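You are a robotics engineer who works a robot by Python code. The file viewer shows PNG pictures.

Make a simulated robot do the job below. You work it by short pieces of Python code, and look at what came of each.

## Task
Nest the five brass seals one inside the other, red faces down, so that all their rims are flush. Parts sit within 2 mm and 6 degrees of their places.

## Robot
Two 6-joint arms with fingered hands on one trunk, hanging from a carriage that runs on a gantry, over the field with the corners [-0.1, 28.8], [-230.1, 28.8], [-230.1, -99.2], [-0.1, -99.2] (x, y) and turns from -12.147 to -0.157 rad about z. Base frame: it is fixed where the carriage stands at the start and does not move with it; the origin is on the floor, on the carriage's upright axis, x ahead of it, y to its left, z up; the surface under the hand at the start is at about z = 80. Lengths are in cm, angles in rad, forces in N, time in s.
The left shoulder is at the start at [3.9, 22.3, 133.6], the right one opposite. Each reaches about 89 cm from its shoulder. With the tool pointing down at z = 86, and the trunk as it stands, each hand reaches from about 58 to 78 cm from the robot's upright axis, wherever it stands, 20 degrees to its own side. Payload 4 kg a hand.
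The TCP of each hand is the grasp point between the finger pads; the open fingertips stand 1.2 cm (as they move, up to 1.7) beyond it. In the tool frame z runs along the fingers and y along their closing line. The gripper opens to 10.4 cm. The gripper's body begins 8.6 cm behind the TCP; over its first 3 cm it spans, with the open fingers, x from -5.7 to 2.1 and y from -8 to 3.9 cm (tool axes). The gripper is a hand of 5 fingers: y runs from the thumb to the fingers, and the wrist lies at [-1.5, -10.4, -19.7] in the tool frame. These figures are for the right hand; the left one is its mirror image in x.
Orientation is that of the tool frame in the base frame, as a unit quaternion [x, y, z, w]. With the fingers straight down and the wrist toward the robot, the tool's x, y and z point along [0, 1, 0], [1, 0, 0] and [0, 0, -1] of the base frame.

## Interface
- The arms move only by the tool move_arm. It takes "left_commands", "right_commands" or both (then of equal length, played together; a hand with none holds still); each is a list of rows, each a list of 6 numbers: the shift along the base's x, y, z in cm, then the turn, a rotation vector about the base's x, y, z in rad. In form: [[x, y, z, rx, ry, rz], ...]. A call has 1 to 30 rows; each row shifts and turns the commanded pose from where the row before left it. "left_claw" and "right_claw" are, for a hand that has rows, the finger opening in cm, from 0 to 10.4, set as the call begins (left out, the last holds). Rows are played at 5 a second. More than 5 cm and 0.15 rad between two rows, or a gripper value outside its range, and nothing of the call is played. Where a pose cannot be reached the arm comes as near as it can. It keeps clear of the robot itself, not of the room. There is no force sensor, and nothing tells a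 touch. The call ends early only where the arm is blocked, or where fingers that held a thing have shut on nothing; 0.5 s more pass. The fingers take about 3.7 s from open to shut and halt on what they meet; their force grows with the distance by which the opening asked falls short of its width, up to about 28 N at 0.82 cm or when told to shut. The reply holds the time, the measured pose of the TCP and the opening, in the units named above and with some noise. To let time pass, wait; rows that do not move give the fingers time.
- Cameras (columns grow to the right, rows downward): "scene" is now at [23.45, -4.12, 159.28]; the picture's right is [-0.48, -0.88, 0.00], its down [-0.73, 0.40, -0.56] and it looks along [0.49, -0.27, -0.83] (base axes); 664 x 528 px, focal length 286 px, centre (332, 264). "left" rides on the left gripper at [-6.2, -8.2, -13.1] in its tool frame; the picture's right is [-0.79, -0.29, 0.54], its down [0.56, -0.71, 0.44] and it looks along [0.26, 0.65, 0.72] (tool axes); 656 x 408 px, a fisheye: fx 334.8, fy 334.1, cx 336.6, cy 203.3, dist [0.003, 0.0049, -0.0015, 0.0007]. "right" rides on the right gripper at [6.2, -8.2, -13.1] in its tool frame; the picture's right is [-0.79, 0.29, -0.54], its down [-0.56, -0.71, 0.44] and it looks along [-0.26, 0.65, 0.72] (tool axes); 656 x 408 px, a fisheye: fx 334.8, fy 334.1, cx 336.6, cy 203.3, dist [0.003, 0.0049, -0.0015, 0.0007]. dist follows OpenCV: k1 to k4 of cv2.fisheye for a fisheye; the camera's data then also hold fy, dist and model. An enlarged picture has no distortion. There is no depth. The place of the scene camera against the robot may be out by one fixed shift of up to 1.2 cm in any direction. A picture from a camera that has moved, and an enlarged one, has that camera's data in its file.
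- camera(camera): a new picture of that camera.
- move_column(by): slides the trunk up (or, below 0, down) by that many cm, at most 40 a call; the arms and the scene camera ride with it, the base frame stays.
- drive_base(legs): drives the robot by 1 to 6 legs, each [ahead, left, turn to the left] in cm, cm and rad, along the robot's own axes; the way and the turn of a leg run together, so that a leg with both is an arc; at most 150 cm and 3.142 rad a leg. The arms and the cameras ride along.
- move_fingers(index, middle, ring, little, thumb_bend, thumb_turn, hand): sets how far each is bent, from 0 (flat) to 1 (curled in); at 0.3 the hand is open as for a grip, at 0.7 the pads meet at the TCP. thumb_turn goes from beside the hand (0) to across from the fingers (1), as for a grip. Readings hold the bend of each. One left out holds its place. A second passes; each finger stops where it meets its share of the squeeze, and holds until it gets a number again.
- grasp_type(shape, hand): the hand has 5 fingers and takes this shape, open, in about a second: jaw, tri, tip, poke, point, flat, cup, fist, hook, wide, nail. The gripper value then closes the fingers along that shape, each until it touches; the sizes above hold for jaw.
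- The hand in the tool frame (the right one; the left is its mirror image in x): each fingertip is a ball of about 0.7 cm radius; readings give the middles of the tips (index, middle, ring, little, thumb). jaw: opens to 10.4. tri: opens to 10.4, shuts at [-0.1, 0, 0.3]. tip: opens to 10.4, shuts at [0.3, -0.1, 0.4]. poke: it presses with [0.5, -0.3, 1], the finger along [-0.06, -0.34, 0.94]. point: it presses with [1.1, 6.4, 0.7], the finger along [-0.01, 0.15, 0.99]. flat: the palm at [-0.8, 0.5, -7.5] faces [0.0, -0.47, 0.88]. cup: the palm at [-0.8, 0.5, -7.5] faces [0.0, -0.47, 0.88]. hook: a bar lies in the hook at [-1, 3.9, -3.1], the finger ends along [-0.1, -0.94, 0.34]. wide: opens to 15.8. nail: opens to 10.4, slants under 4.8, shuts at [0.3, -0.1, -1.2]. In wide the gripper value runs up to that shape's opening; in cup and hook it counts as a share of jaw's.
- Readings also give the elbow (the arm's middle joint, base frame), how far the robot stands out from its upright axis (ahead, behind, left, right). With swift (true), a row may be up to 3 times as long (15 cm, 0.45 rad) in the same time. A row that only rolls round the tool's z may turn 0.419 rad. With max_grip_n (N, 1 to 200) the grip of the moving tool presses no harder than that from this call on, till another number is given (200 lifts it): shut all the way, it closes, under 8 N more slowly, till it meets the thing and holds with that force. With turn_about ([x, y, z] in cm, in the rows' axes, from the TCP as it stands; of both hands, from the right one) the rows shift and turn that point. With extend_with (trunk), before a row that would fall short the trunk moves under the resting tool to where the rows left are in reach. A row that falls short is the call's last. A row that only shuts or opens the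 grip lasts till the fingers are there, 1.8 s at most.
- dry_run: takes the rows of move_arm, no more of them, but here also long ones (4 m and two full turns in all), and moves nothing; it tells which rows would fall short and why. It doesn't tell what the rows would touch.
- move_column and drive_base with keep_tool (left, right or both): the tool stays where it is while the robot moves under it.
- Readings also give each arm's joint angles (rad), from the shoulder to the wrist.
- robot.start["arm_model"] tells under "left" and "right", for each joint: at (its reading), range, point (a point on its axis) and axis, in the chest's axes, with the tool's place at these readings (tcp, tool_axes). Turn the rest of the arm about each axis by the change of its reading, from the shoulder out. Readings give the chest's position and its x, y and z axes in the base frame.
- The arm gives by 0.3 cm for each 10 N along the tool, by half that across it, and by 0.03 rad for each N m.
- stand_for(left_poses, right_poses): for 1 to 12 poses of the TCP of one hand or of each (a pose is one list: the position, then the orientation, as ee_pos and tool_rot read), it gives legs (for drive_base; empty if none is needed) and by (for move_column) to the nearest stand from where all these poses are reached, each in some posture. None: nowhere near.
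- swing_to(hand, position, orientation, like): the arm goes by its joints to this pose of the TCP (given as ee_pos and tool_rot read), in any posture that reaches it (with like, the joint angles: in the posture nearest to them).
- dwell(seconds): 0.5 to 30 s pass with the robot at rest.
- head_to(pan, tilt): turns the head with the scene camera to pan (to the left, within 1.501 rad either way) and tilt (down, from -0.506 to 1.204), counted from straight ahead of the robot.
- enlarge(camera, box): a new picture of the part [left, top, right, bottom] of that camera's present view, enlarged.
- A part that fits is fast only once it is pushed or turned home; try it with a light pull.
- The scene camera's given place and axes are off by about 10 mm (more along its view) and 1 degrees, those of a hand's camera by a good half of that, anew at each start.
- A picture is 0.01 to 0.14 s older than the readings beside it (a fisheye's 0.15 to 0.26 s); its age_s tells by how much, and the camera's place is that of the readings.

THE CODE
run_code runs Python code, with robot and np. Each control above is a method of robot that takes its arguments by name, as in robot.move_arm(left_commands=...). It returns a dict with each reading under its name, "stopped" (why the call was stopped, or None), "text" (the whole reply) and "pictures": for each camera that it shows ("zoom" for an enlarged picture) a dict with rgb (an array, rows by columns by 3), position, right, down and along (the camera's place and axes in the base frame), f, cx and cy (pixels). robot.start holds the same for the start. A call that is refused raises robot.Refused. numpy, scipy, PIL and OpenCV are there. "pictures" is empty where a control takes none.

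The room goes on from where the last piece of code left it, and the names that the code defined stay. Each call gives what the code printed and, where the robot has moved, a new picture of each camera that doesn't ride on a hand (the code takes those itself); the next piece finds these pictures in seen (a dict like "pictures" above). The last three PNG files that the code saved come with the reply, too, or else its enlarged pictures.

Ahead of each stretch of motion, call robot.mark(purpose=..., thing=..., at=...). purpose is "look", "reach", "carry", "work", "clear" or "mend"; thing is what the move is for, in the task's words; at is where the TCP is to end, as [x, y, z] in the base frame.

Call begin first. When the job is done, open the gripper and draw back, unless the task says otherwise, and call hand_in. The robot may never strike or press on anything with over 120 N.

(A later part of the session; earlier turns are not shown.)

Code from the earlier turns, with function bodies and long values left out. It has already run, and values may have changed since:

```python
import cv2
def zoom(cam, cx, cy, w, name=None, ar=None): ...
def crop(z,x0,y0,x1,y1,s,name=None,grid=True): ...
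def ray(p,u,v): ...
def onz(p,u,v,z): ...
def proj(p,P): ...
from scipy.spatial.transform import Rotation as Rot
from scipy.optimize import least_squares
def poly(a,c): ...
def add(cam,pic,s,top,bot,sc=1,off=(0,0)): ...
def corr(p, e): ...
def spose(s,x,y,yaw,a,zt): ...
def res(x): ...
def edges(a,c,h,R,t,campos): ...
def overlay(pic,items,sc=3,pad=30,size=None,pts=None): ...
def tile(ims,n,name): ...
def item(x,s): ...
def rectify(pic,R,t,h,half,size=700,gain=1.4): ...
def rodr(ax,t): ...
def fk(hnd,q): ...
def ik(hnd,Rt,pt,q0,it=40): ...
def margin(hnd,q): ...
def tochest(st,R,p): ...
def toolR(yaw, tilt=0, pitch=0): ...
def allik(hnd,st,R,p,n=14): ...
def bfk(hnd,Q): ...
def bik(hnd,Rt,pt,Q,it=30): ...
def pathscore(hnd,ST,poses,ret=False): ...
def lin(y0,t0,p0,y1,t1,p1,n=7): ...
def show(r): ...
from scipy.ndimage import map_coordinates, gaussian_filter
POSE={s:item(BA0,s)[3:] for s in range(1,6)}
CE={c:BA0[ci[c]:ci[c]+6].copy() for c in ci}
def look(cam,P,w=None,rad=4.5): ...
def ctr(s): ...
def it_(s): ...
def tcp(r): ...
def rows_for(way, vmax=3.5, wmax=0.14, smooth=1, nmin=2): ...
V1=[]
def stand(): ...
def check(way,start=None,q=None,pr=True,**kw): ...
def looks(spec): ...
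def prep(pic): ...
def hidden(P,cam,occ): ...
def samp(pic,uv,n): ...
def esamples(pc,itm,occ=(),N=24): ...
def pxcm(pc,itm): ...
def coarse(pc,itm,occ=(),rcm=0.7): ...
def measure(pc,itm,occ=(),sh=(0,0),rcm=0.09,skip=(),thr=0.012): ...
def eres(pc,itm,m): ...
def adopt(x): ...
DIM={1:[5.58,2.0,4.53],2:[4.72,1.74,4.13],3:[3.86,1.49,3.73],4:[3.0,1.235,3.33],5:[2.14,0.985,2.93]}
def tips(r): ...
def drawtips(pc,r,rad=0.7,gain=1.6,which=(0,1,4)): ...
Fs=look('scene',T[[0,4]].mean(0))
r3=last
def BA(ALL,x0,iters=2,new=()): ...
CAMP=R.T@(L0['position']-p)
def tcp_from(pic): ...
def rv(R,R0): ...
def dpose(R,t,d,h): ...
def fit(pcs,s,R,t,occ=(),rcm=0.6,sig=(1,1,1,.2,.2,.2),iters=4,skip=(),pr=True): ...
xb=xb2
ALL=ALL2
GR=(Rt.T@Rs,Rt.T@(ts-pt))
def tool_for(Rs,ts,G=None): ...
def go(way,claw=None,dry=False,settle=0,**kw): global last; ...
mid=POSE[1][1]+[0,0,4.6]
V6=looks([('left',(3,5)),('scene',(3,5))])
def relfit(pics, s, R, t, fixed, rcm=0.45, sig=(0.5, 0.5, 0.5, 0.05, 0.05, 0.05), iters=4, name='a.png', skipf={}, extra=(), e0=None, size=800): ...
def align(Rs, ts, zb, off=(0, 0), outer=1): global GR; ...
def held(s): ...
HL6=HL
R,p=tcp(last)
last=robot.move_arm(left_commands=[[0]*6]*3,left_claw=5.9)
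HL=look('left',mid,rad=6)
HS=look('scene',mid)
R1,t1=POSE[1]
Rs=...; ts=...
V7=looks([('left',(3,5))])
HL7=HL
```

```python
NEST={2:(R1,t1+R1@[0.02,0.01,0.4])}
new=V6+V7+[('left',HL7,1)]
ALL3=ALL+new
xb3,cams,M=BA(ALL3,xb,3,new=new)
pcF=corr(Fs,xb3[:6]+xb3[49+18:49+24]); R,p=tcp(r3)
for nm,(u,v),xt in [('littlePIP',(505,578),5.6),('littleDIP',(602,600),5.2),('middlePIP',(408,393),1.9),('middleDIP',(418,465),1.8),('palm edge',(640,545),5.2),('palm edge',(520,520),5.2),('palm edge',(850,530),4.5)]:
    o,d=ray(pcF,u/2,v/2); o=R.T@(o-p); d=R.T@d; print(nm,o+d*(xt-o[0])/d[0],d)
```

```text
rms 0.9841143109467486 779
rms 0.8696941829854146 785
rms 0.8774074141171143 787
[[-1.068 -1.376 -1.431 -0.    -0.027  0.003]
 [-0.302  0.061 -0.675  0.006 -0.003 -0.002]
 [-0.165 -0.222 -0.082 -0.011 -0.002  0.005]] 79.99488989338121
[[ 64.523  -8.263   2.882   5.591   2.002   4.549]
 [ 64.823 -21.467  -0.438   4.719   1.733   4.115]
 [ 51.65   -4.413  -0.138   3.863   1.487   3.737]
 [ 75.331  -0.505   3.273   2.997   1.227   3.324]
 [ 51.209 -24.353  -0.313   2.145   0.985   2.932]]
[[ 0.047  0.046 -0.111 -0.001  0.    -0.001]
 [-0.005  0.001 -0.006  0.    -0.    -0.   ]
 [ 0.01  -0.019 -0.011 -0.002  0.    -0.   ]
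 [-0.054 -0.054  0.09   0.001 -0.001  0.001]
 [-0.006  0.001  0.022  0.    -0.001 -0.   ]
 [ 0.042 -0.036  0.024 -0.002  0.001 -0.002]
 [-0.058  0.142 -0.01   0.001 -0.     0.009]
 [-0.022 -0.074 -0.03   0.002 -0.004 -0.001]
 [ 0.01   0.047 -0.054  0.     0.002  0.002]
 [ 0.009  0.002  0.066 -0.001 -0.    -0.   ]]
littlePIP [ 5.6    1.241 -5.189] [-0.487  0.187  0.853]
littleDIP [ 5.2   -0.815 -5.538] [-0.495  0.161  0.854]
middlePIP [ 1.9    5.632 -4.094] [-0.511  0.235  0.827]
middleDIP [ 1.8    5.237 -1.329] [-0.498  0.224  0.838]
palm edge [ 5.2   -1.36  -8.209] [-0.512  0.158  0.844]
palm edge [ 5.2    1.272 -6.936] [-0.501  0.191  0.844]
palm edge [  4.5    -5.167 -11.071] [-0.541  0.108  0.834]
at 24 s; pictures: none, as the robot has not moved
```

```python
adopt(xb3); xb=xb3; ALL=ALL3; R1,t1=POSE[1]; POSE[2]=(R1,t1+R1@[0.02,0.01,0.4]); DIM[1]=[5.585,2.0,4.54]; DIM[2]=[4.72,1.74,4.13]
R3,t3=POSE[3]; yaw3=np.degrees(np.arctan2(R3[1,1],R3[0,1])); print(yaw3)
rim=np.c_[poly(5.59,2.0),np.full(5,4.54)]@R1.T+t1
def grasp3(tl):
    Rg=toolR(yaw3,-tl); lm=R3.T@Rg@[1.0,0,0.42]; li=R3.T@Rg@[-0.75,0,0.39]
    loc=np.array([(2.0-1.93)-li[0],0.08,3.73-0.45-lm[2]]); return Rg,t3+R3@loc,loc,loc+li,loc+lm
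for tl in (15,20,22,25,30):
    Rg,pg,*l=grasp3(tl); print(tl,pg,l,((rim[1:4]-pg)@Rg).round(2).tolist())
Rg,pg,*_=grasp3(21)
R,p=tcp(last)
way=[(R,p+[-1,0.3,1.3]),(toolR(yaw3,-16),pg+[1.5,0,6.0]),(Rg,pg+[0,0,4.0],2.0)]
check(way); go(way,dry=True)
```

```text
-97.89913330836643
15 [54.039 -4.825 82.179] [array([0.253, 0.08 , 2.423]), array([0.07 , 0.08 , 1.597]), array([-0.412,  0.08 ,  3.28 ])] [[7.53, -1.15, -4.46], [7.1, 2.41, -4.34], [8.79, 4.64, -4.79]]
20 [54.099 -4.833 82.106] [array([0.18 , 0.08 , 2.484]), array([0.07 , 0.08 , 1.646]), array([-0.557,  0.08 ,  3.28 ])] [[7.03, -1.15, -5.14], [6.62, 2.41, -4.99], [8.25, 4.64, -5.59]]
22 [54.125 -4.837 82.077] [array([0.151, 0.08 , 2.51 ]), array([0.07 , 0.08 , 1.669]), array([-0.613,  0.08 ,  3.28 ])] [[6.81, -1.15, -5.4], [6.4, 2.41, -5.24], [8.02, 4.64, -5.89]]
25 [54.166 -4.843 82.033] [array([0.106, 0.08 , 2.551]), array([0.07 , 0.08 , 1.707]), array([-0.697,  0.08 ,  3.28 ])] [[6.46, -1.15, -5.77], [6.06, 2.41, -5.59], [7.64, 4.64, -6.32]]
30 [54.238 -4.853 81.959] [array([0.033, 0.08 , 2.624]), array([0.07 , 0.08 , 1.779]), array([-0.831,  0.08 ,  3.28 ])] [[5.83, -1.15, -6.34], [5.45, 2.41, -6.12], [6.96, 4.64, -6.99]]
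[[63.78 -7.95 87.23  0.41  0.54  1.46  1.13 -1.65 -1.13  0.  ]
 [61.   -6.89 87.52  0.34  0.58  1.55  1.21 -1.67 -1.    0.  ]
 [58.22 -5.83 87.82  0.27  0.63  1.63  1.29 -1.67 -0.88  0.  ]
 [55.55 -4.84 88.01  0.2   0.68  1.69  1.38 -1.66 -0.76  0.  ]
 [54.52 -4.84 86.64  0.2   0.65  1.65  1.38 -1.68 -0.77  0.  ]
 [54.11 -4.84 86.09  0.2   0.64  1.63  1.38 -1.7  -0.77  0.  ]]
6 every row is in reach
left fingertips at the last pose, as now bent (base frame): [[52.6, -8.4, 86.0], [54.4, -8.7, 85.3], [58.6, -4.9, 90.2], [60.3, -4.9, 90.3], [54.5, -1.2, 85.8]]
at 24 s; pictures: scene
```

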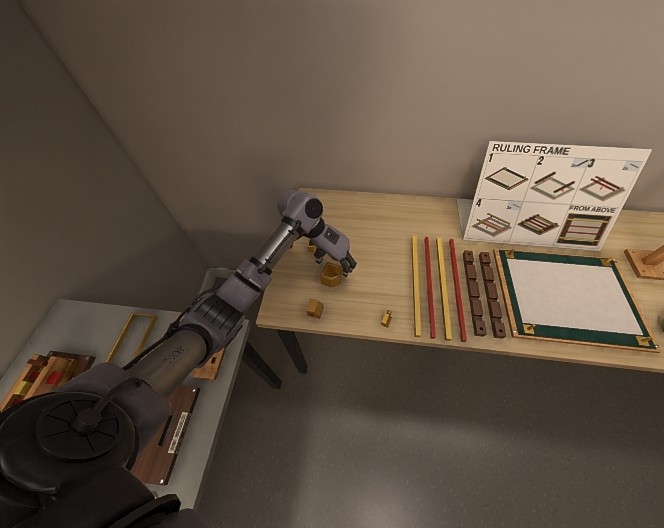

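```python
Rg,pg,*_=grasp3(24)
robot.mark(purpose='reach',thing='third brass seal (lying)',at=pg.tolist())
R,p=tcp(last)
go([(R,p+[-0.6,0.2,1.2],2.0),(toolR(yaw3,-16),pg+[2.0,0,5.2]),(Rg,pg+[0,0,3.2],2.0)],settle=2)
V8=looks([('left',(3,5)),('scene',(3,))])
tile([overlay(corr(p,CE[c]),[it_(s)],size=650,pad=110,pts=tips(last)) for c,p,s in V8],3,'a.png')
Rs,ts=fit([corr(V8[0][1],CE['left'])],3,*POSE[3],sig=(1,1,1,.01,.01,.02))
print(tcp_from(V8[0][1])[1])
```

```text
{'stopped': None, 'time': 26.0, 'left_ee_pos': [54.19, -5.04, 85.31], 'left_tool_rot': [0.975, -0.067, -0.209, -0.015], 'left_grip_width': 5.87, 'left_shape': 'tri', 'left_bend': [0.47, 0.47, 0.95, 0.96, 0.47, 1.0], 'left_fingertips': [[-0.85, 3.61, 0.41], [1.0, 3.69, 0.32], [2.57, -0.67, -5.55], [4.18, -1.0, -6.24], [-0.02, -3.68, 0.27]], 'left_joint angles': [0.237, 0.611, 0.0, 1.553, 1.375, -1.737, -0.778], 'chest position': [-0.36, -7.99, 129.2], 'robot x, y, heading': [-0.19, -8.03, -0.638]}
rows 8 err [ 0.038 -0.199  0.062] [0.098 0.191 0.022]
fit 3 d [0.054 0.079 0.005] [-0.014 -0.523  0.08 ] rms 0.52 sd [0.022 0.031 0.07  0.259 0.655 0.337] [['b0', 'v0', 'b1', 'v1', 't2', 'b2', 'v2', 'v3']]
[54.252 -4.832 85.322]
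at 26 s; pictures: scene, a.png
```

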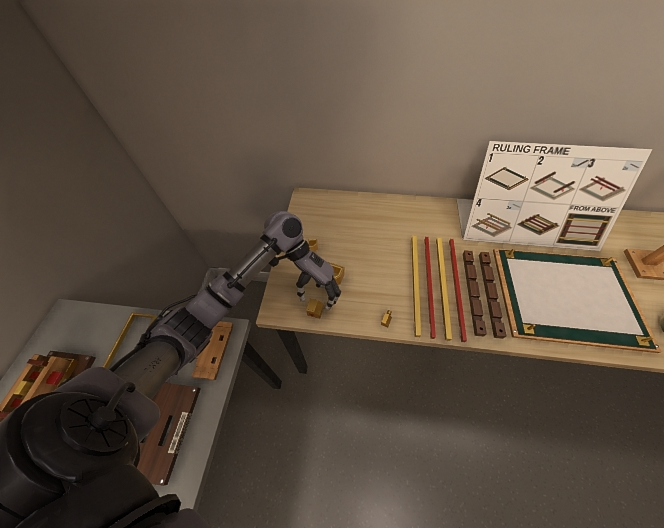

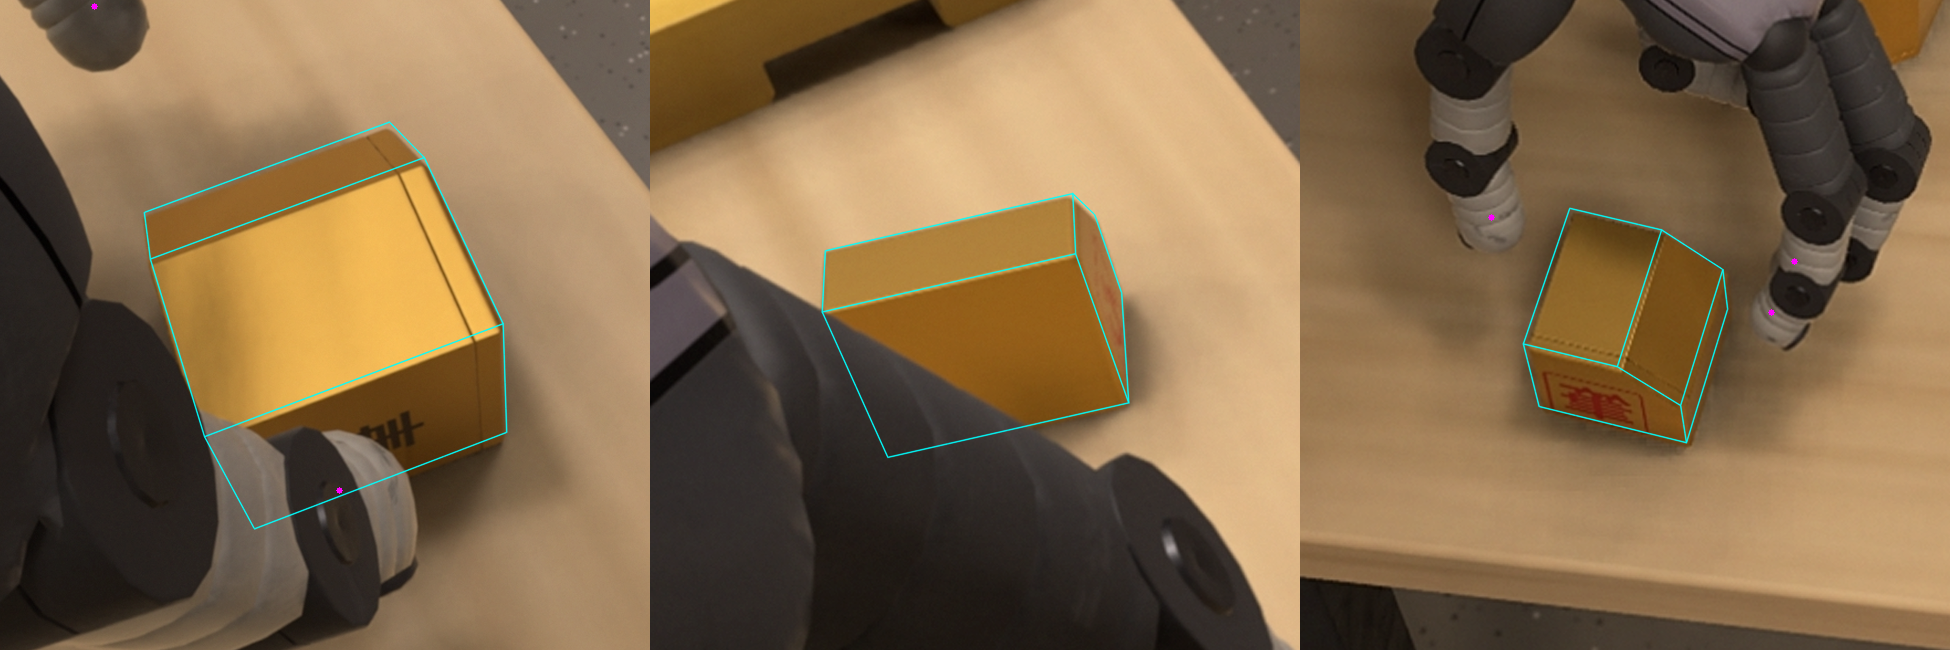

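```python
R,p=tcp(last)
go([(R,p+[-0.05,0.09,-3.25])],vmax=1.2,settle=1)
V9=looks([('left',(3,)),('scene',(3,1))])
tile([overlay(corr(p,CE[c]),[it_(s)],size=650,pad=110,pts=tips(last)) for c,p,s in V9],3,'a.png')
Rs,ts=fit([corr(V9[0][1],CE['left'])],3,*POSE[3],sig=(.3,.3,.1,.005,.005,.01))
Rt,pt=tcp_from(V9[0][1]); print(pt); print('tips in seal frame',((np.array(last['left_fingertips'])@Rt.T+pt-ts)@Rs)[[0,1,4]])
```

```text
{'stopped': None, 'time': 27.1, 'left_ee_pos': [54.28, -4.91, 81.97], 'left_tool_rot': [0.975, -0.067, -0.209, -0.014], 'left_grip_width': 5.87, 'left_shape': 'tri', 'left_bend': [0.47, 0.47, 0.95, 0.96, 0.47, 1.0], 'left_fingertips': [[-0.85, 3.61, 0.41], [1.0, 3.69, 0.32], [2.57, -0.67, -5.55], [4.18, -1.0, -6.24], [-0.02, -3.68, 0.27]], 'left_joint angles': [0.243, 0.56, 0.0, 1.457, 1.311, -1.716, -0.867], 'chest position': [-0.37, -7.99, 129.2], 'robot x, y, heading': [-0.19, -8.03, -0.638]}
rows 5 err [ 0.14  0.04 -0.09] [-0.112  0.008  0.024]
fit 3 d [-0.139  0.017 -0.135] [ 0.028 -0.118  0.03 ] rms 0.74 sd [0.022 0.031 0.064 0.207 0.335 0.316] [['b0', 'v0', 't1', 'b1', 'v1', 'b2', 'v2', 'v3']]
[54.036 -4.901 82.009]
tips in seal frame [[ 0.192  3.763  1.627]
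 [-0.491  3.843  3.348]
 [-0.019 -3.527  2.441]]
at 27 s; pictures: scene, a.png
```

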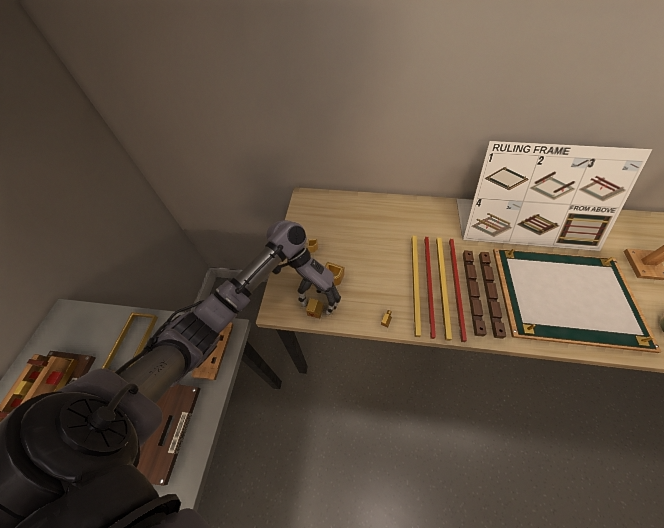

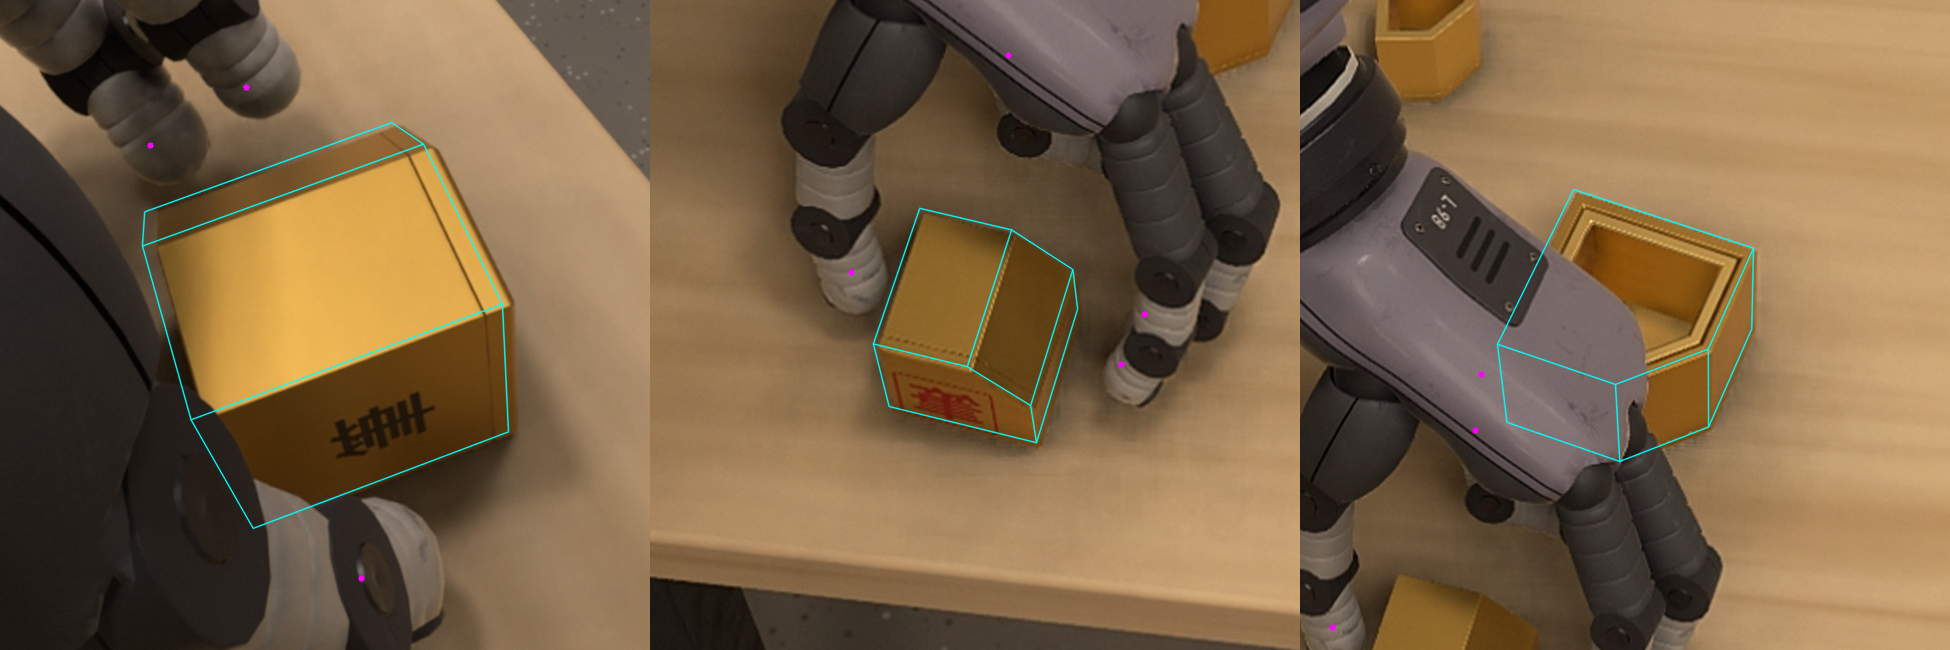

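```python
G9=(Rt.T@Rs,Rt.T@(ts-pt))
last=robot.move_arm(left_commands=[[0]*6]*4,left_claw=0,max_grip_n=16); show(last)
V10=looks([('left',(3,)),('scene',(3,))])
pc=corr(V10[0][1],CE['left']); Rt,pt=tcp_from(V10[0][1])
Rs,ts=fit([pc],3,Rt@G9[0],pt+Rt@G9[1],sig=(.3,.3,.2,.05,.05,.05))
GR=(Rt.T@Rs,Rt.T@(ts-pt)); print(G9,GR); print('tips in seal frame',((np.array(last['left_fingertips'])@Rt.T+pt-ts)@Rs)[[0,1,4]])
tile([overlay(pc,[(*DIM[3],Rs,ts)],size=750,pad=110),overlay(corr(V10[1][1],CE['scene']),[it_(3)],size=750,pad=70)],2,'a.png')
```

```text
{'stopped': None, 'time': 29.3, 'left_ee_pos': [54.29, -4.91, 81.99], 'left_tool_rot': [0.976, -0.067, -0.209, -0.014], 'left_grip_width': 3.21, 'left_shape': 'tri', 'left_bend': [0.59, 0.59, 1.0, 1.0, 0.57, 1.0], 'left_fingertips': [[-0.65, 2.15, 0.34], [1.04, 2.24, 0.38], [2.58, -0.7, -6.3], [4.22, -0.91, -6.82], [0.05, -2.59, 0.29]], 'left_joint angles': [0.243, 0.562, 0.0, 1.459, 1.312, -1.716, -0.867], 'chest position': [-0.36, -7.99, 129.2], 'robot x, y, heading': [-0.19, -8.04, -0.638]}
fit 3 d [-0.009 -0.033  0.154] [-0.04  -0.384  0.273] rms 0.51 sd [0.022 0.029 0.055 0.264 0.502 0.399] [['b0', 'v0', 't1', 'b1', 'v1', 'b2', 'v2', 'v3']]
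(array([[-0.413, -0.   ,  0.911],
       [-0.001,  1.   , -0.   ],
       [-0.911, -0.001, -0.413]]), array([-2.252, -0.153,  1.259])) (array([[-0.419,  0.004,  0.908],
       [-0.   ,  1.   , -0.005],
       [-0.908, -0.002, -0.419]]), array([-2.313, -0.11 ,  1.132]))
tips in seal frame [[ 0.021  2.269  1.831]
 [-0.724  2.366  3.348]
 [-0.225 -2.468  2.511]]
at 29 s; pictures: scene, a.png
```

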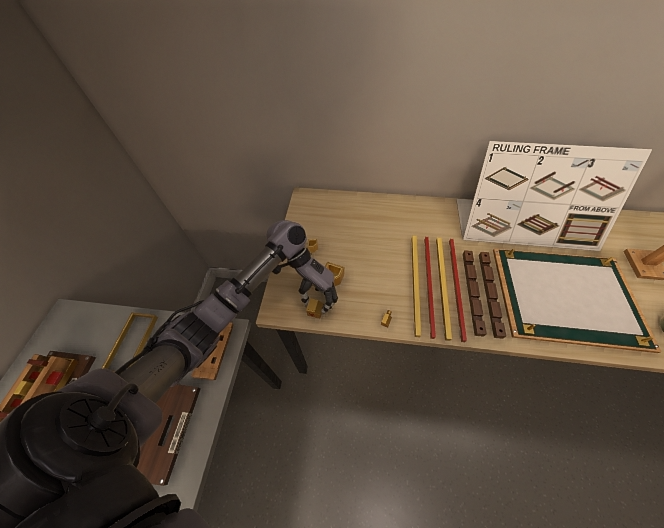

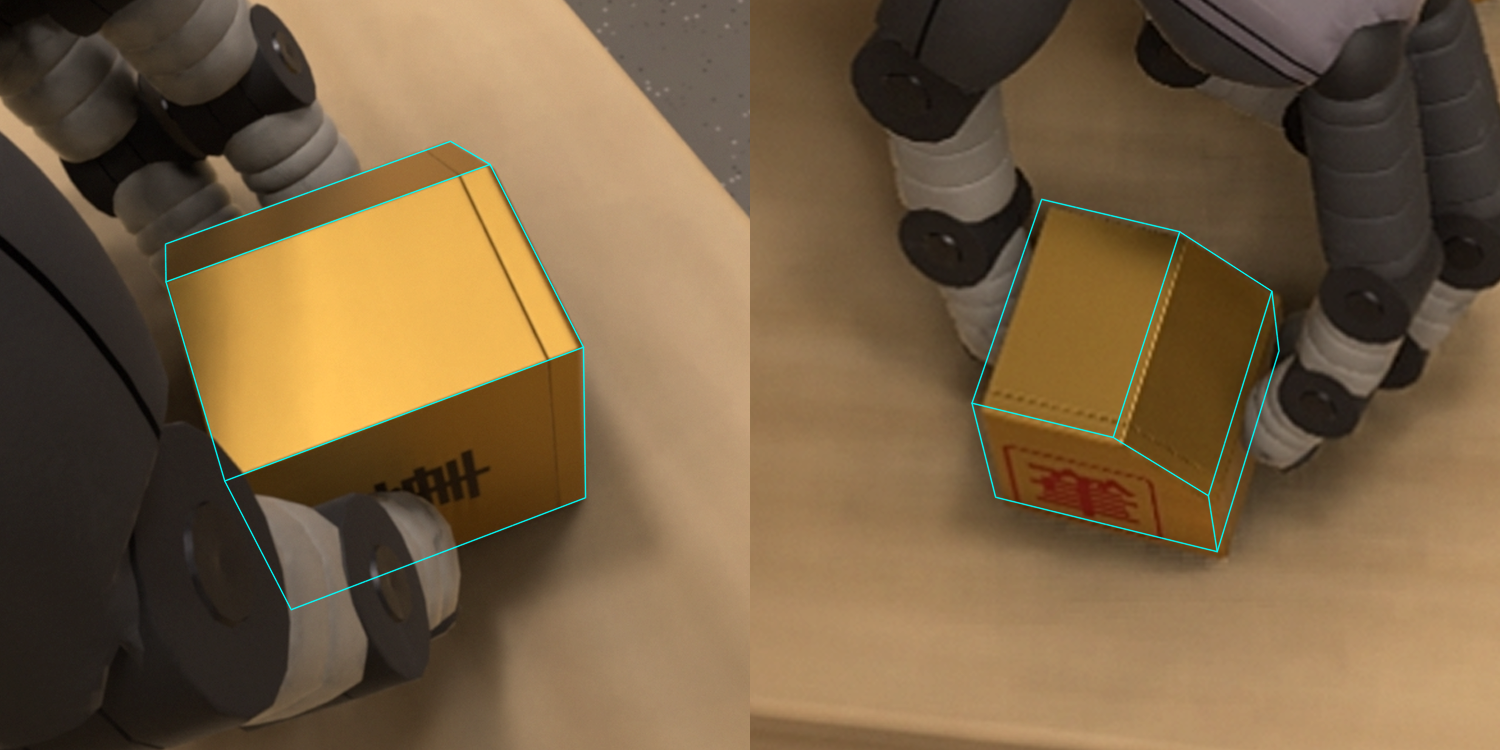

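```python
Rh,ph=tool_for(R1,t1+[0,0,4.54+1.0]); print(ph,rv(Rh,toolR(-104.9,66)),'cam',ph+Rh@CAMP,'wrist',ph+Rh@[1.5,-10.4,-19.7])
R,p=tcp(last)
way=[(R,p+[-0.2,0,2.0],1.5),(toolR(-99,0),p+[1.0,-0.3,6.2]),(toolR(-103,45),np.r_[61.5,-7.2,89.6]),(Rh,ph)]
check(way);go(way,dry=True)
```

```text
[64.435 -8.366 88.109] [0.476 0.687 0.045] cam [52.604  3.234 88.119] wrist [50.41   6.064 97.781]
[[54.2  -4.91 82.85  0.25  0.57  1.48  1.33 -1.73 -0.85  0.  ]
 [54.17 -4.93 84.27  0.23  0.6   1.55  1.35 -1.71 -0.81  0.  ]
 [54.55 -5.03 85.61  0.15  0.65  1.7   1.33 -1.62 -0.81  0.  ]
 [54.94 -5.12 86.95  0.09  0.7   1.83  1.3  -1.51 -0.81  0.  ]
 [55.37 -5.24 88.21  0.02  0.75  1.94  1.25 -1.4  -0.81  0.  ]
 [56.43 -5.58 88.45 -0.03  0.76  1.99  1.17 -1.3  -0.86  0.  ]
 [57.49 -5.92 88.69 -0.08  0.76  2.03  1.09 -1.19 -0.91  0.  ]
 [58.56 -6.26 88.93 -0.12  0.74  2.06  1.   -1.09 -0.96  0.  ]
 [59.62 -6.6  89.17 -0.16  0.72  2.08  0.91 -0.99 -1.03  0.  ]
 [60.68 -6.94 89.41 -0.19  0.69  2.08  0.83 -0.88 -1.1   0.  ]
 [61.76 -7.3  89.47 -0.21  0.65  2.06  0.77 -0.76 -1.2   0.  ]
 [62.87 -7.75 88.9  -0.23  0.59  2.01  0.74 -0.64 -1.35  0.01]
 [63.99 -8.19 88.34 -0.23  0.54  1.95  0.78 -0.5  -1.53  0.01]
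 [64.44 -8.37 88.11 -0.22  0.53  1.93  0.81 -0.45 -1.62  0.  ]]
14 every row is in reach
left fingertips at the last pose, as now bent (base frame): [[63.7, -10.5, 87.3], [64.4, -10.7, 88.8], [59.9, -6.5, 93.1], [60.2, -6.4, 94.8], [65.1, -5.9, 88.0]]
at 29 s; pictures: scene
```

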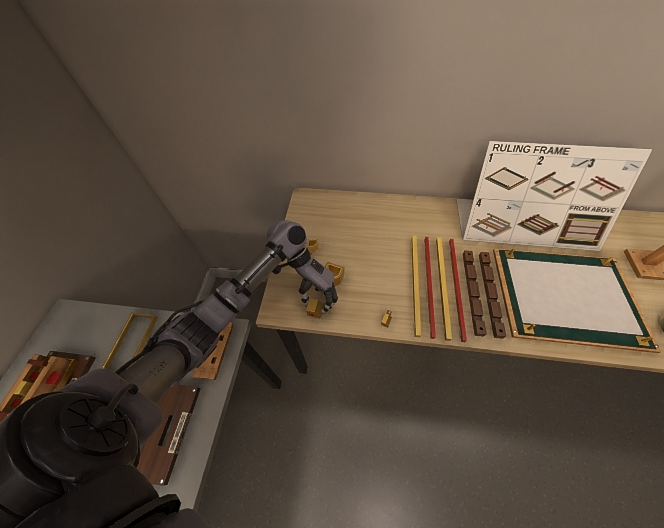

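```python
robot.mark(purpose='carry',thing='third brass seal, into the second',at=[float(ph[0]),float(ph[1]),86.2])
go(way,settle=3)
HL=look('left',mid+[0,0,0.5],rad=7); HS=look('scene',mid)
held(3)
tile([overlay(corr(HL,CE['left']),[it_(1),it_(3)],size=800,pad=30),overlay(corr(HS,CE['scene']),[it_(1),it_(3)],size=800,pad=30)],2,'b.png')
Rs,ts=relfit([('left',HL)],3,*held(3),[1],size=1100)
```

```text
{'stopped': None, 'time': 32.8, 'left_ee_pos': [64.13, -8.38, 88.17], 'left_tool_rot': [0.836, -0.111, 0.534, 0.065], 'left_grip_width': 3.23, 'left_shape': 'tri', 'left_bend': [0.59, 0.59, 1.0, 1.0, 0.57, 1.0], 'left_fingertips': [[-0.65, 2.15, 0.34], [1.04, 2.24, 0.38], [2.74, -0.41, -6.63], [4.23, -0.76, -7.0], [0.05, -2.59, 0.29]], 'left_joint angles': [-0.234, 0.527, 0.0, 1.941, 0.784, -0.454, -1.592], 'chest position': [-0.38, -7.99, 129.2], 'robot x, y, heading': [-0.19, -8.03, -0.638]}
rows 17 err [-0.305 -0.014  0.061] [0.311 0.073 0.092]
rms 0.73 sd [0.29  0.273 0.081 0.863 0.963 1.953]
cams [[-0.049 -0.117 -0.021 -0.001 -0.001 -0.002]]
[(0, None, ['b0', 'v0', 'b1', 'v2']), (0, 1, ['b0', 'v0', 't1', 'b1', 'b2', 'v2', 't3', 'v3', 't4'])]
bottom centre rel. to outer seal (its axes) [0.074 0.146 5.731] rot [-0.055  1.007  0.29 ]
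at 33 s; pictures: scene, b.png, a.png
```

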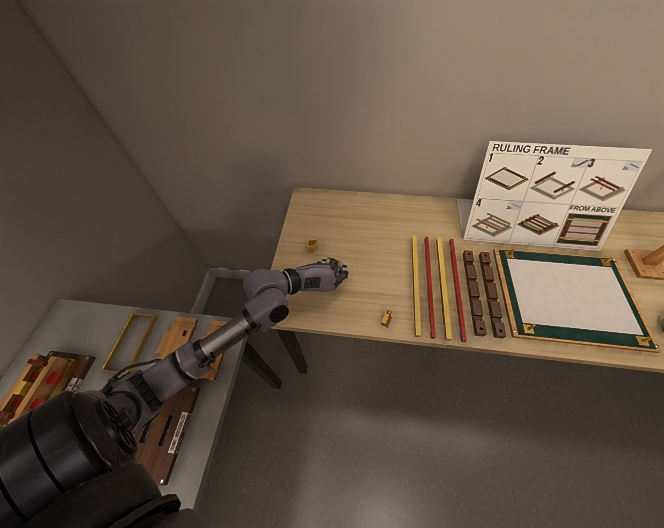

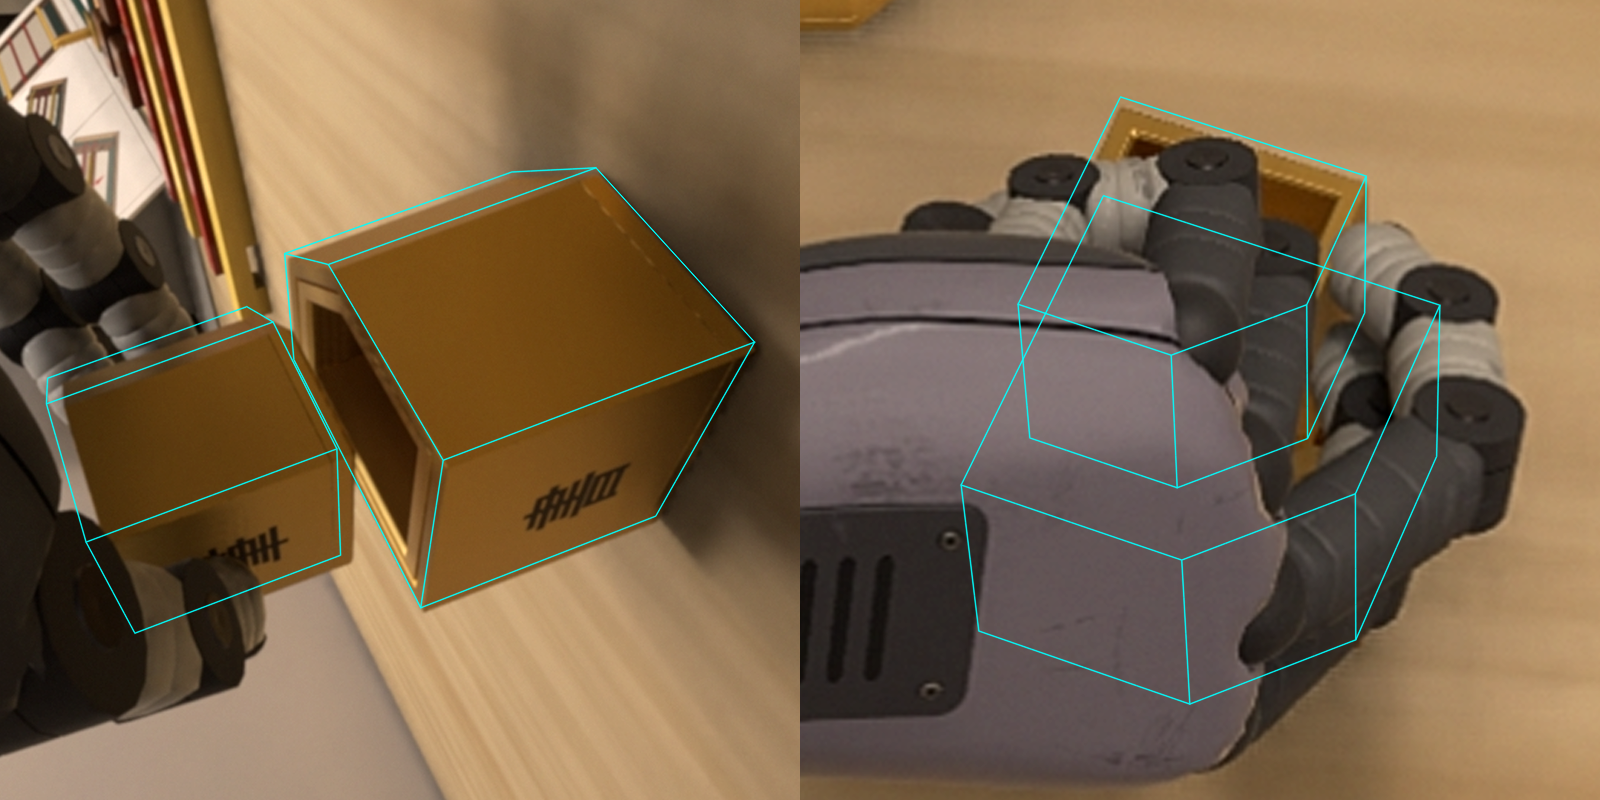

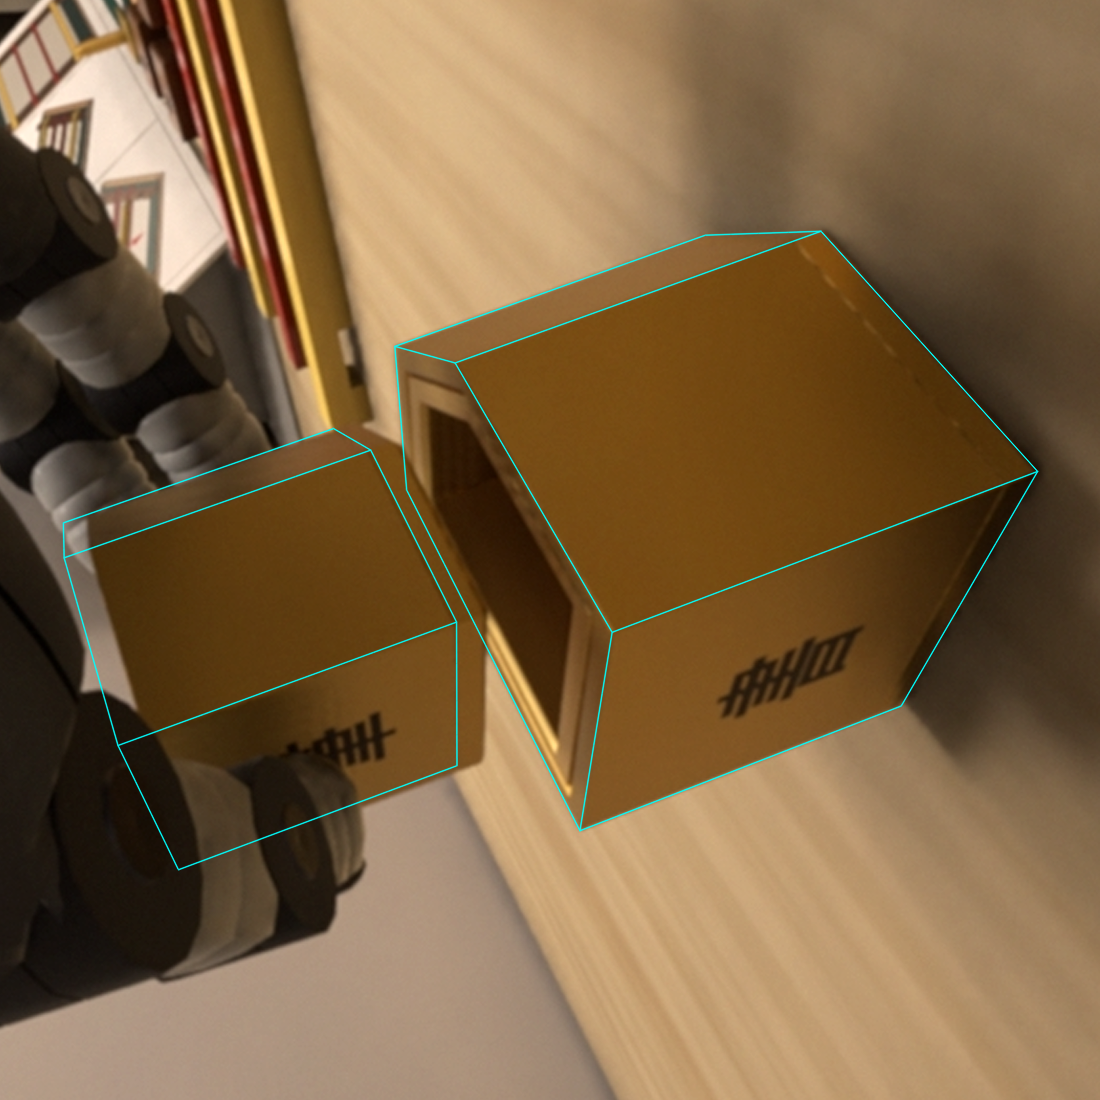

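```python
def withpose(p,ref):
    q=dict(p)
    for k in ('position','right','down','along'): q[k]=ref[k]
    return q
def register(a,b):
    # shift (px of b) of the static background between two zooms of an unmoved camera
    s=b['f']/a['f']; M=np.array([[s,0,b['cx']-s*a['cx']],[0,s,b['cy']-s*a['cy']]]); H,W=b['rgb'].shape[:2]
    prep(a);prep(b)
    A=cv2.warpAffine(a['rgb'][...,2].astype(np.float32),M,(W,H)); mA=cv2.warpAffine(a['_m'].astype(np.uint8),M,(W,H)); B=b['rgb'][...,2].astype(np.float32)
    m=cv2.erode((mA&b['_m']).astype(np.uint8),np.ones((25,25),np.uint8),borderValue=0)
    hp=lambda I: gaussian_filter(I,1.2)-gaussian_filter(I,5)
    cc,w=cv2.findTransformECC(hp(A),hp(B),np.eye(2,3,dtype=np.float32),cv2.MOTION_TRANSLATION,(3,60,1e-5),m,1); return round(cc,2),w[:,2]
def gfit(groups,s,R,t,sig=(.5,.5,.5,.04,.04,.04),iters=5,rcm=0.3,name='a.png',size=620,thr=0.008,csig=(.25,.25,.25,.004,.004,.004)):
    # groups: list of (cam, [(pic, seal, skip, coarse range)]) ; one camera pose per group
    h=DIM[s][2]; n=len(groups); x=np.zeros(6+6*n); itm=lambda x,k:(*DIM[s],*dpose(R,t,x[:6],h)) if k==s else it_(k)
    for c,L in groups:
        for e in L: prep(e[0])
    cam=lambda x,i,p: corr(withpose(p,groups[i][1][0][0]),CE[groups[i][0]]+x[6+6*i:12+6*i])
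    sg=np.r_[sig,np.tile(csig,n)]
    for it in range(iters):
        M=[]; r_=[0.11,0.10,0.08,0.06][min(it,3)]
        for i,(c,L) in enumerate(groups):
            for p,k,sk,rc in L:
                if k not in (1,s):
                    sk=tuple(sk)+(tuple(a+str(b) for a in 'bv' for b in range(5)) if k<s else ())
                    if it<2 and k<s: continue
                pc=cam(x,i,p); occ=[it_(1)] if k==s else ([] if p.get('old') else [itm(x,s)])
                M.append((i,p,k,measure(pc,itm(x,k),occ,sh=coarse(pc,itm(x,k),occ,rc) if it==0 and rc else (0,0),rcm=r_,skip=sk,thr=thr)))
        f=lambda x: np.concatenate([eres(cam(x,i,p),itm(x,k),m) for i,p,k,m in M if m]+[x/sg])
        sol=least_squares(f,x,loss='cauchy' if it>1 else 'soft_l1',x_scale='jac'); x=sol.x
    print('rms %.2f'%np.std(sol.fun),'sd',(np.sqrt(np.diag(np.linalg.inv(sol.jac.T@sol.jac)))[:6]*[1,1,1,57,57,57])); print('cams',x[6:].reshape(-1,6))
    for i,p,k,m in M: print(i,k,m and {a:round(float(b),1) for a,b in zip(m['nm'][::2],np.abs(eres(cam(x,i,p),itm(x,k),m)).reshape(-1,2).max(1))})
    Rs,ts=dpose(R,t,x[:6],h); R1,t1=POSE[1]
    print('bottom centre rel. to outer seal',R1.T@(ts-t1),'rot',np.degrees(Rot.from_matrix(R1.T@Rs).as_rotvec()))
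    if name: tile([overlay(cam(x,i,p),[itm(x,k)],size=size,pad=30) for i,p,k,m in M],3 if len(M)>4 else 2,name)
    global GCAM; GCAM=[cam(x,i,p) for i,p,k,m in M]
    return Rs,ts
def incam(pic): Rt,pt=tcp_from(pic); return Rt@GR[0],pt+Rt@GR[1]
A3=look('left',ctr(3),rad=3.8); A1=look('left',ctr(1),rad=5.0)
B5=look('scene',ctr(5)); B4=look('scene',ctr(4))
print([(c,s) for c,p,s in V6], register(V6[3][1],B5), register(V1[3][1],B4), register(V9[2][1],HS))
ref1=dict(V9[2][1]); ref1['old']=True
Rs,ts=gfit([('left',[(A3,3,(),0),(A1,1,(),0.3)])],3,*incam(A3),name=None)
Rs,ts=gfit([('left',[(A3,3,(),0),(A1,1,(),0.3)]),('scene',[(ref1,1,(),0.15),(HS,3,('b0','b1','b2','b3','t1','t2','v0','v1','v2','v3','v4'),0.15)])],3,*incam(A3),size=750)
```

```text
[('left', 3), ('left', 5), ('scene', 3), ('scene', 5)] (0.99, array([0.226, 0.268], dtype=float32)) (0.94, array([ 0.21 , -0.356], dtype=float32)) (0.89, array([-0.104, -0.112], dtype=float32))
rms 0.74 sd [0.121 0.101 0.039 0.638 0.539 0.602]
cams [[ 0.005 -0.124 -0.009 -0.002 -0.003 -0.001]]
0 3 {'b0': 0.2, 'v0': 0.5, 'b1': 0.3, 'v1': 1.5, 'b2': 0.7, 'v2': 1.0}
0 1 {'t0': 1.6, 'b0': 1.5, 'v0': 1.1, 't1': 1.4, 'b1': 0.1, 'b2': 1.9, 'v2': 0.4, 't3': 0.1, 'v3': 0.3, 't4': 0.1}
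bottom centre rel. to outer seal [0.096 0.082 5.386] rot [-0.485  1.182  0.997]
rms 0.69 sd [0.032 0.04  0.026 0.575 0.515 0.485]
cams [[ 0.024 -0.119 -0.013 -0.002 -0.005 -0.002]
 [ 0.012 -0.084  0.082  0.    -0.001  0.001]]
0 3 {'b0': 0.2, 'v0': 0.7, 'b1': 0.4, 'v1': 0.9, 'b2': 1.0, 'v2': 0.7}
0 1 {'t0': 1.3, 'b0': 1.4, 'v0': 1.3, 't1': 1.3, 'b1': 0.1, 'v1': 2.7, 'b2': 1.9, 'v2': 0.5, 't3': 0.3, 'v3': 0.3, 't4': 0.3}
1 1 {'t0': 0.3, 't2': 0.7, 'b2': 0.2, 't3': 0.0, 'b3': 0.5, 'v3': 1.0, 't4': 0.3, 'v4': 0.6}
1 3 {'t4': 0.1}
bottom centre rel. to outer seal [0.165 0.05  5.397] rot [-0.444  1.042  0.672]
at 33 s; pictures: a.png
```

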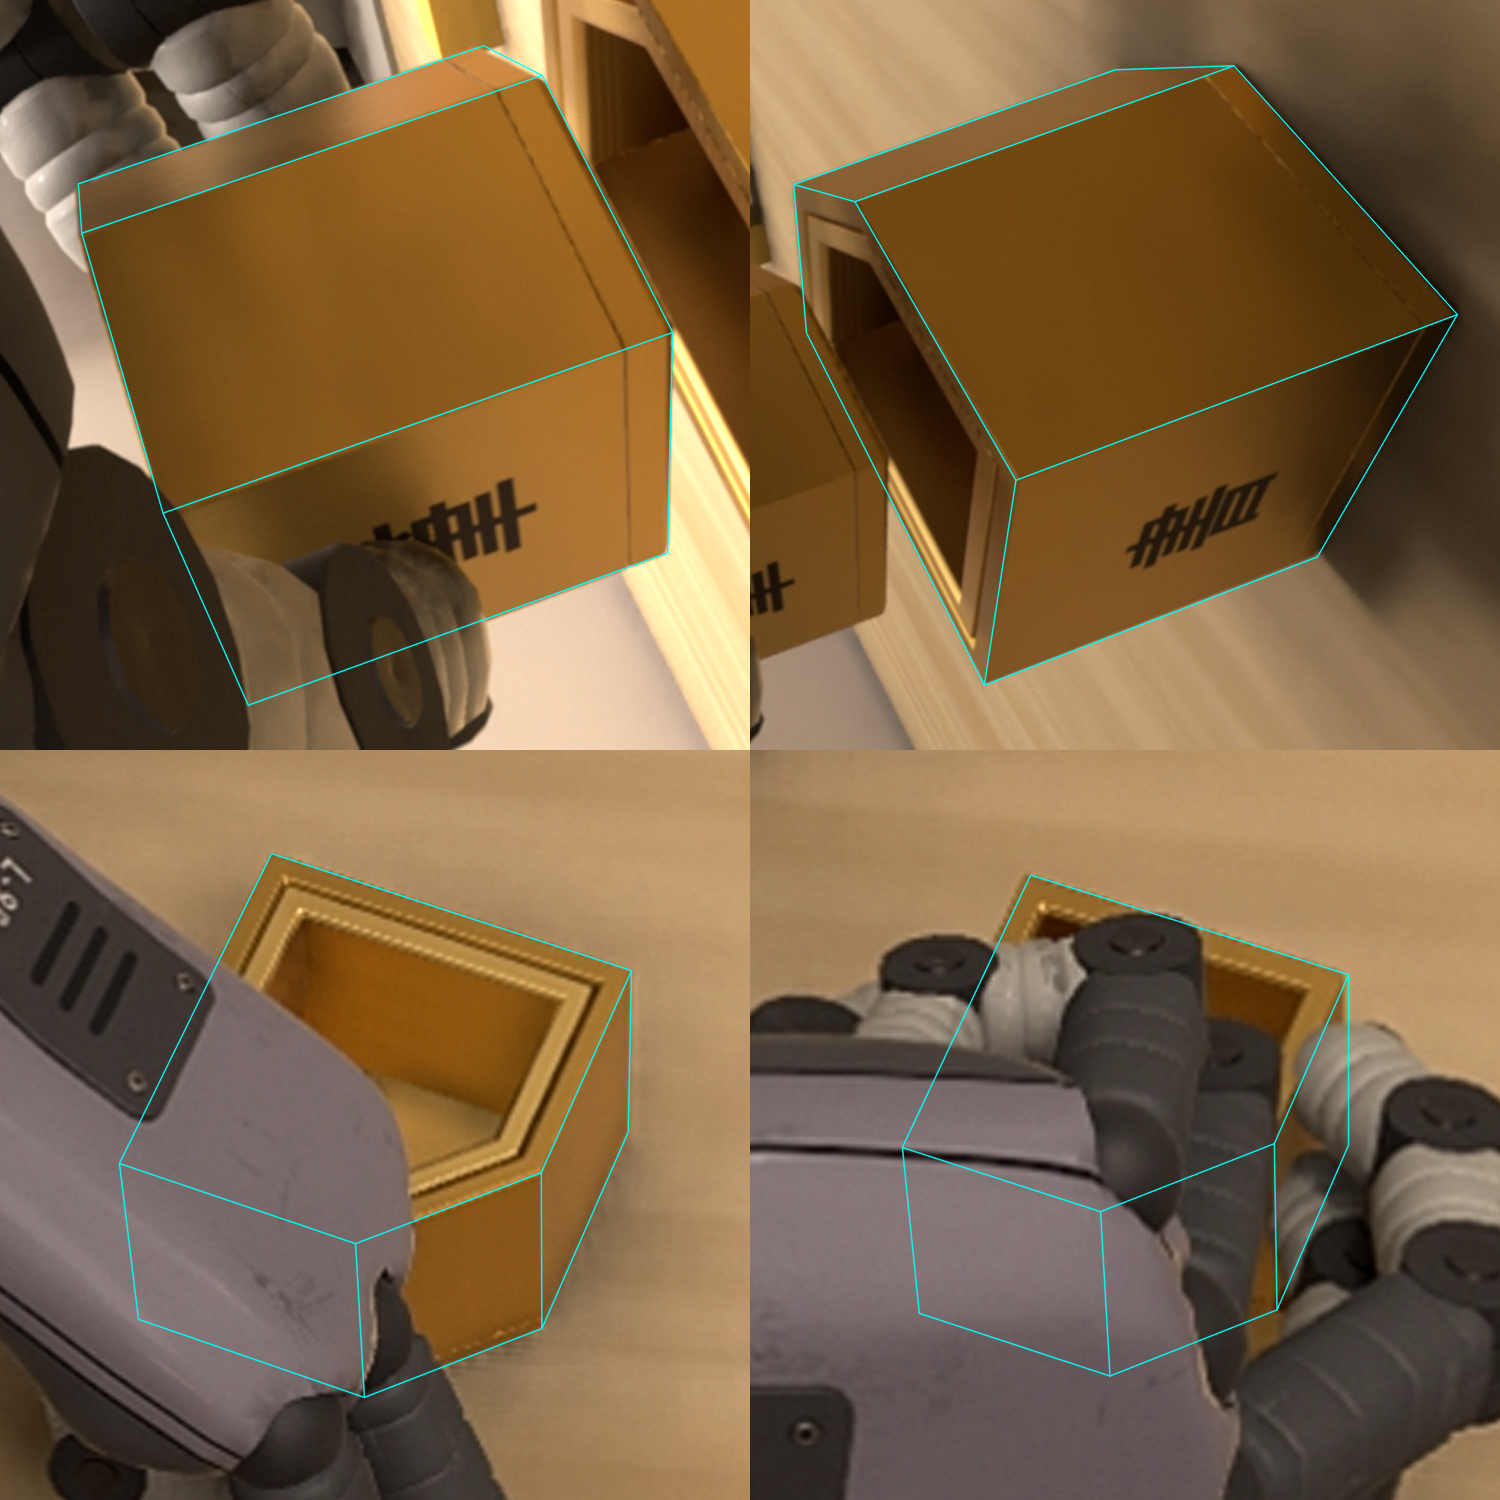

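```python
def measure(pc,itm,occ=(),sh=(0,0),rcm=0.09,skip=(),thr=0.012):
    s=pxcm(pc,itm); r=max(2.5,rcm*s); offs=np.arange(-r,r+.01,0.25); out=[]
    ES=esamples(pc,itm,occ,N=40); H,W=pc['_m'].shape
    m2=cv2.dilate(pc['_m'].astype(np.uint8),np.ones((9,9),np.uint8))>0
    cen=proj(pc,itm[4]+itm[3][:,2]*itm[2]/2)[0]+sh
    for nm,L,uv,n in ES:
        if nm in skip: continue
        if any(nm2!=nm and abs(n@n2)>0.97 and np.linalg.norm(uv2-uv[len(uv)//2],axis=1).min()<max(4,0.1*s) for nm2,L2,uv2,n2 in ES): continue
        uv=uv+sh; ins=n*np.sign((cen-uv.mean(0))@n); k=(uv[:,0]>r+2)&(uv[:,0]<W-r-3)&(uv[:,1]>r+2)&(uv[:,1]<H-r-3)
        for dd in (0.7*r,r+2):
            q=np.round(uv+ins*dd).astype(int); k&=m2[q[:,1].clip(0,H-1),q[:,0].clip(0,W-1)]
        k&=np.r_[k[1:],True]&np.r_[True,k[:-1]]
        if k.sum()<5: continue
        L=L[k]; uv=uv[k]; G,ok=samp(pc,uv[None]+offs[:,None,None]*n,n); w=np.linalg.norm(uv-uv[0],axis=1); ln=w[-1]; w/=ln
        I=np.arange(len(offs)); idx=np.round(I[:,None,None]*(1-w)+I[None,:,None]*w).astype(int)
        S=np.linalg.norm(G[idx,np.arange(len(w))].mean(2),axis=2)
        i,j=np.unravel_index(S.argmax(),S.shape)
        if S[i,j]<thr or min(i,j)==0 or max(i,j)==len(offs)-1: continue
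        wt=min(1,S[i,j]/0.04)*min(1,np.sqrt(ln/s/2))/max(0.5,0.02*s)
        out.append((nm,L[0],uv[0]+offs[i]*n,n,wt)); out.append((nm,L[-1],uv[-1]+offs[j]*n,n,wt))
    if not out: return None
    return dict(nm=[o[0] for o in out],L=np.array([o[1] for o in out]),uv=np.array([o[2] for o in out]),n=np.array([o[3] for o in out]),w=np.array([o[4] for o in out]))
FAR=('b0','b1','b2','b3','t1','t2','v0','v1','v2','v3','v4')
Rs,ts=gfit([('left',[(A3,3,(),0),(A1,1,(),0.3)]),('scene',[(ref1,1,(),0.15),(HS,3,FAR,0.15)])],3,Rs,ts,size=750)
pcs=[GCAM[1],GCAM[2]]
Rn,tn=fit([GCAM[2]],2,*POSE[2],occ=[it_(1)],rcm=0,sig=(.1,.1,.001,.0001,.0001,.02),skip=[a+str(b) for a in 'bv' for b in range(5)]); print(R1.T@(tn-t1))
```

```text
rms 0.68 sd [0.026 0.029 0.02  0.411 0.415 0.419]
cams [[ 0.027 -0.122 -0.021 -0.002 -0.005 -0.002]
 [ 0.    -0.061  0.158  0.    -0.001  0.001]]
0 3 {'t0': 2.1, 'b0': 0.1, 'v0': 0.2, 't1': 0.6, 'b1': 0.3, 'v1': 2.2, 't2': 0.1, 'b2': 0.8, 'v2': 0.1, 'v3': 1.0}
0 1 {'t0': 1.2, 'b0': 2.0, 'v0': 1.0, 't1': 1.6, 'b1': 0.1, 'b2': 1.3, 'v2': 0.4, 't3': 0.1, 'v3': 0.3, 't4': 0.2}
1 1 {'t0': 0.3, 't2': 0.9, 'b2': 0.9, 't3': 0.4, 'b3': 0.1, 'v3': 0.9, 't4': 0.0, 'v4': 0.5}
1 3 {'t0': 0.5, 't4': 0.5}
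bottom centre rel. to outer seal [0.179 0.051 5.411] rot [0.106 1.13  0.959]
fit 2 d [-0.     0.014 -0.   ] [-0.     0.    -0.341] rms 0.20 sd [0.019 0.017 0.001 0.006 0.006 0.453] [['t0', 't2', 't3', 't4']]
[ 0.024 -0.003  0.4  ]
at 33 s; pictures: a.png
```

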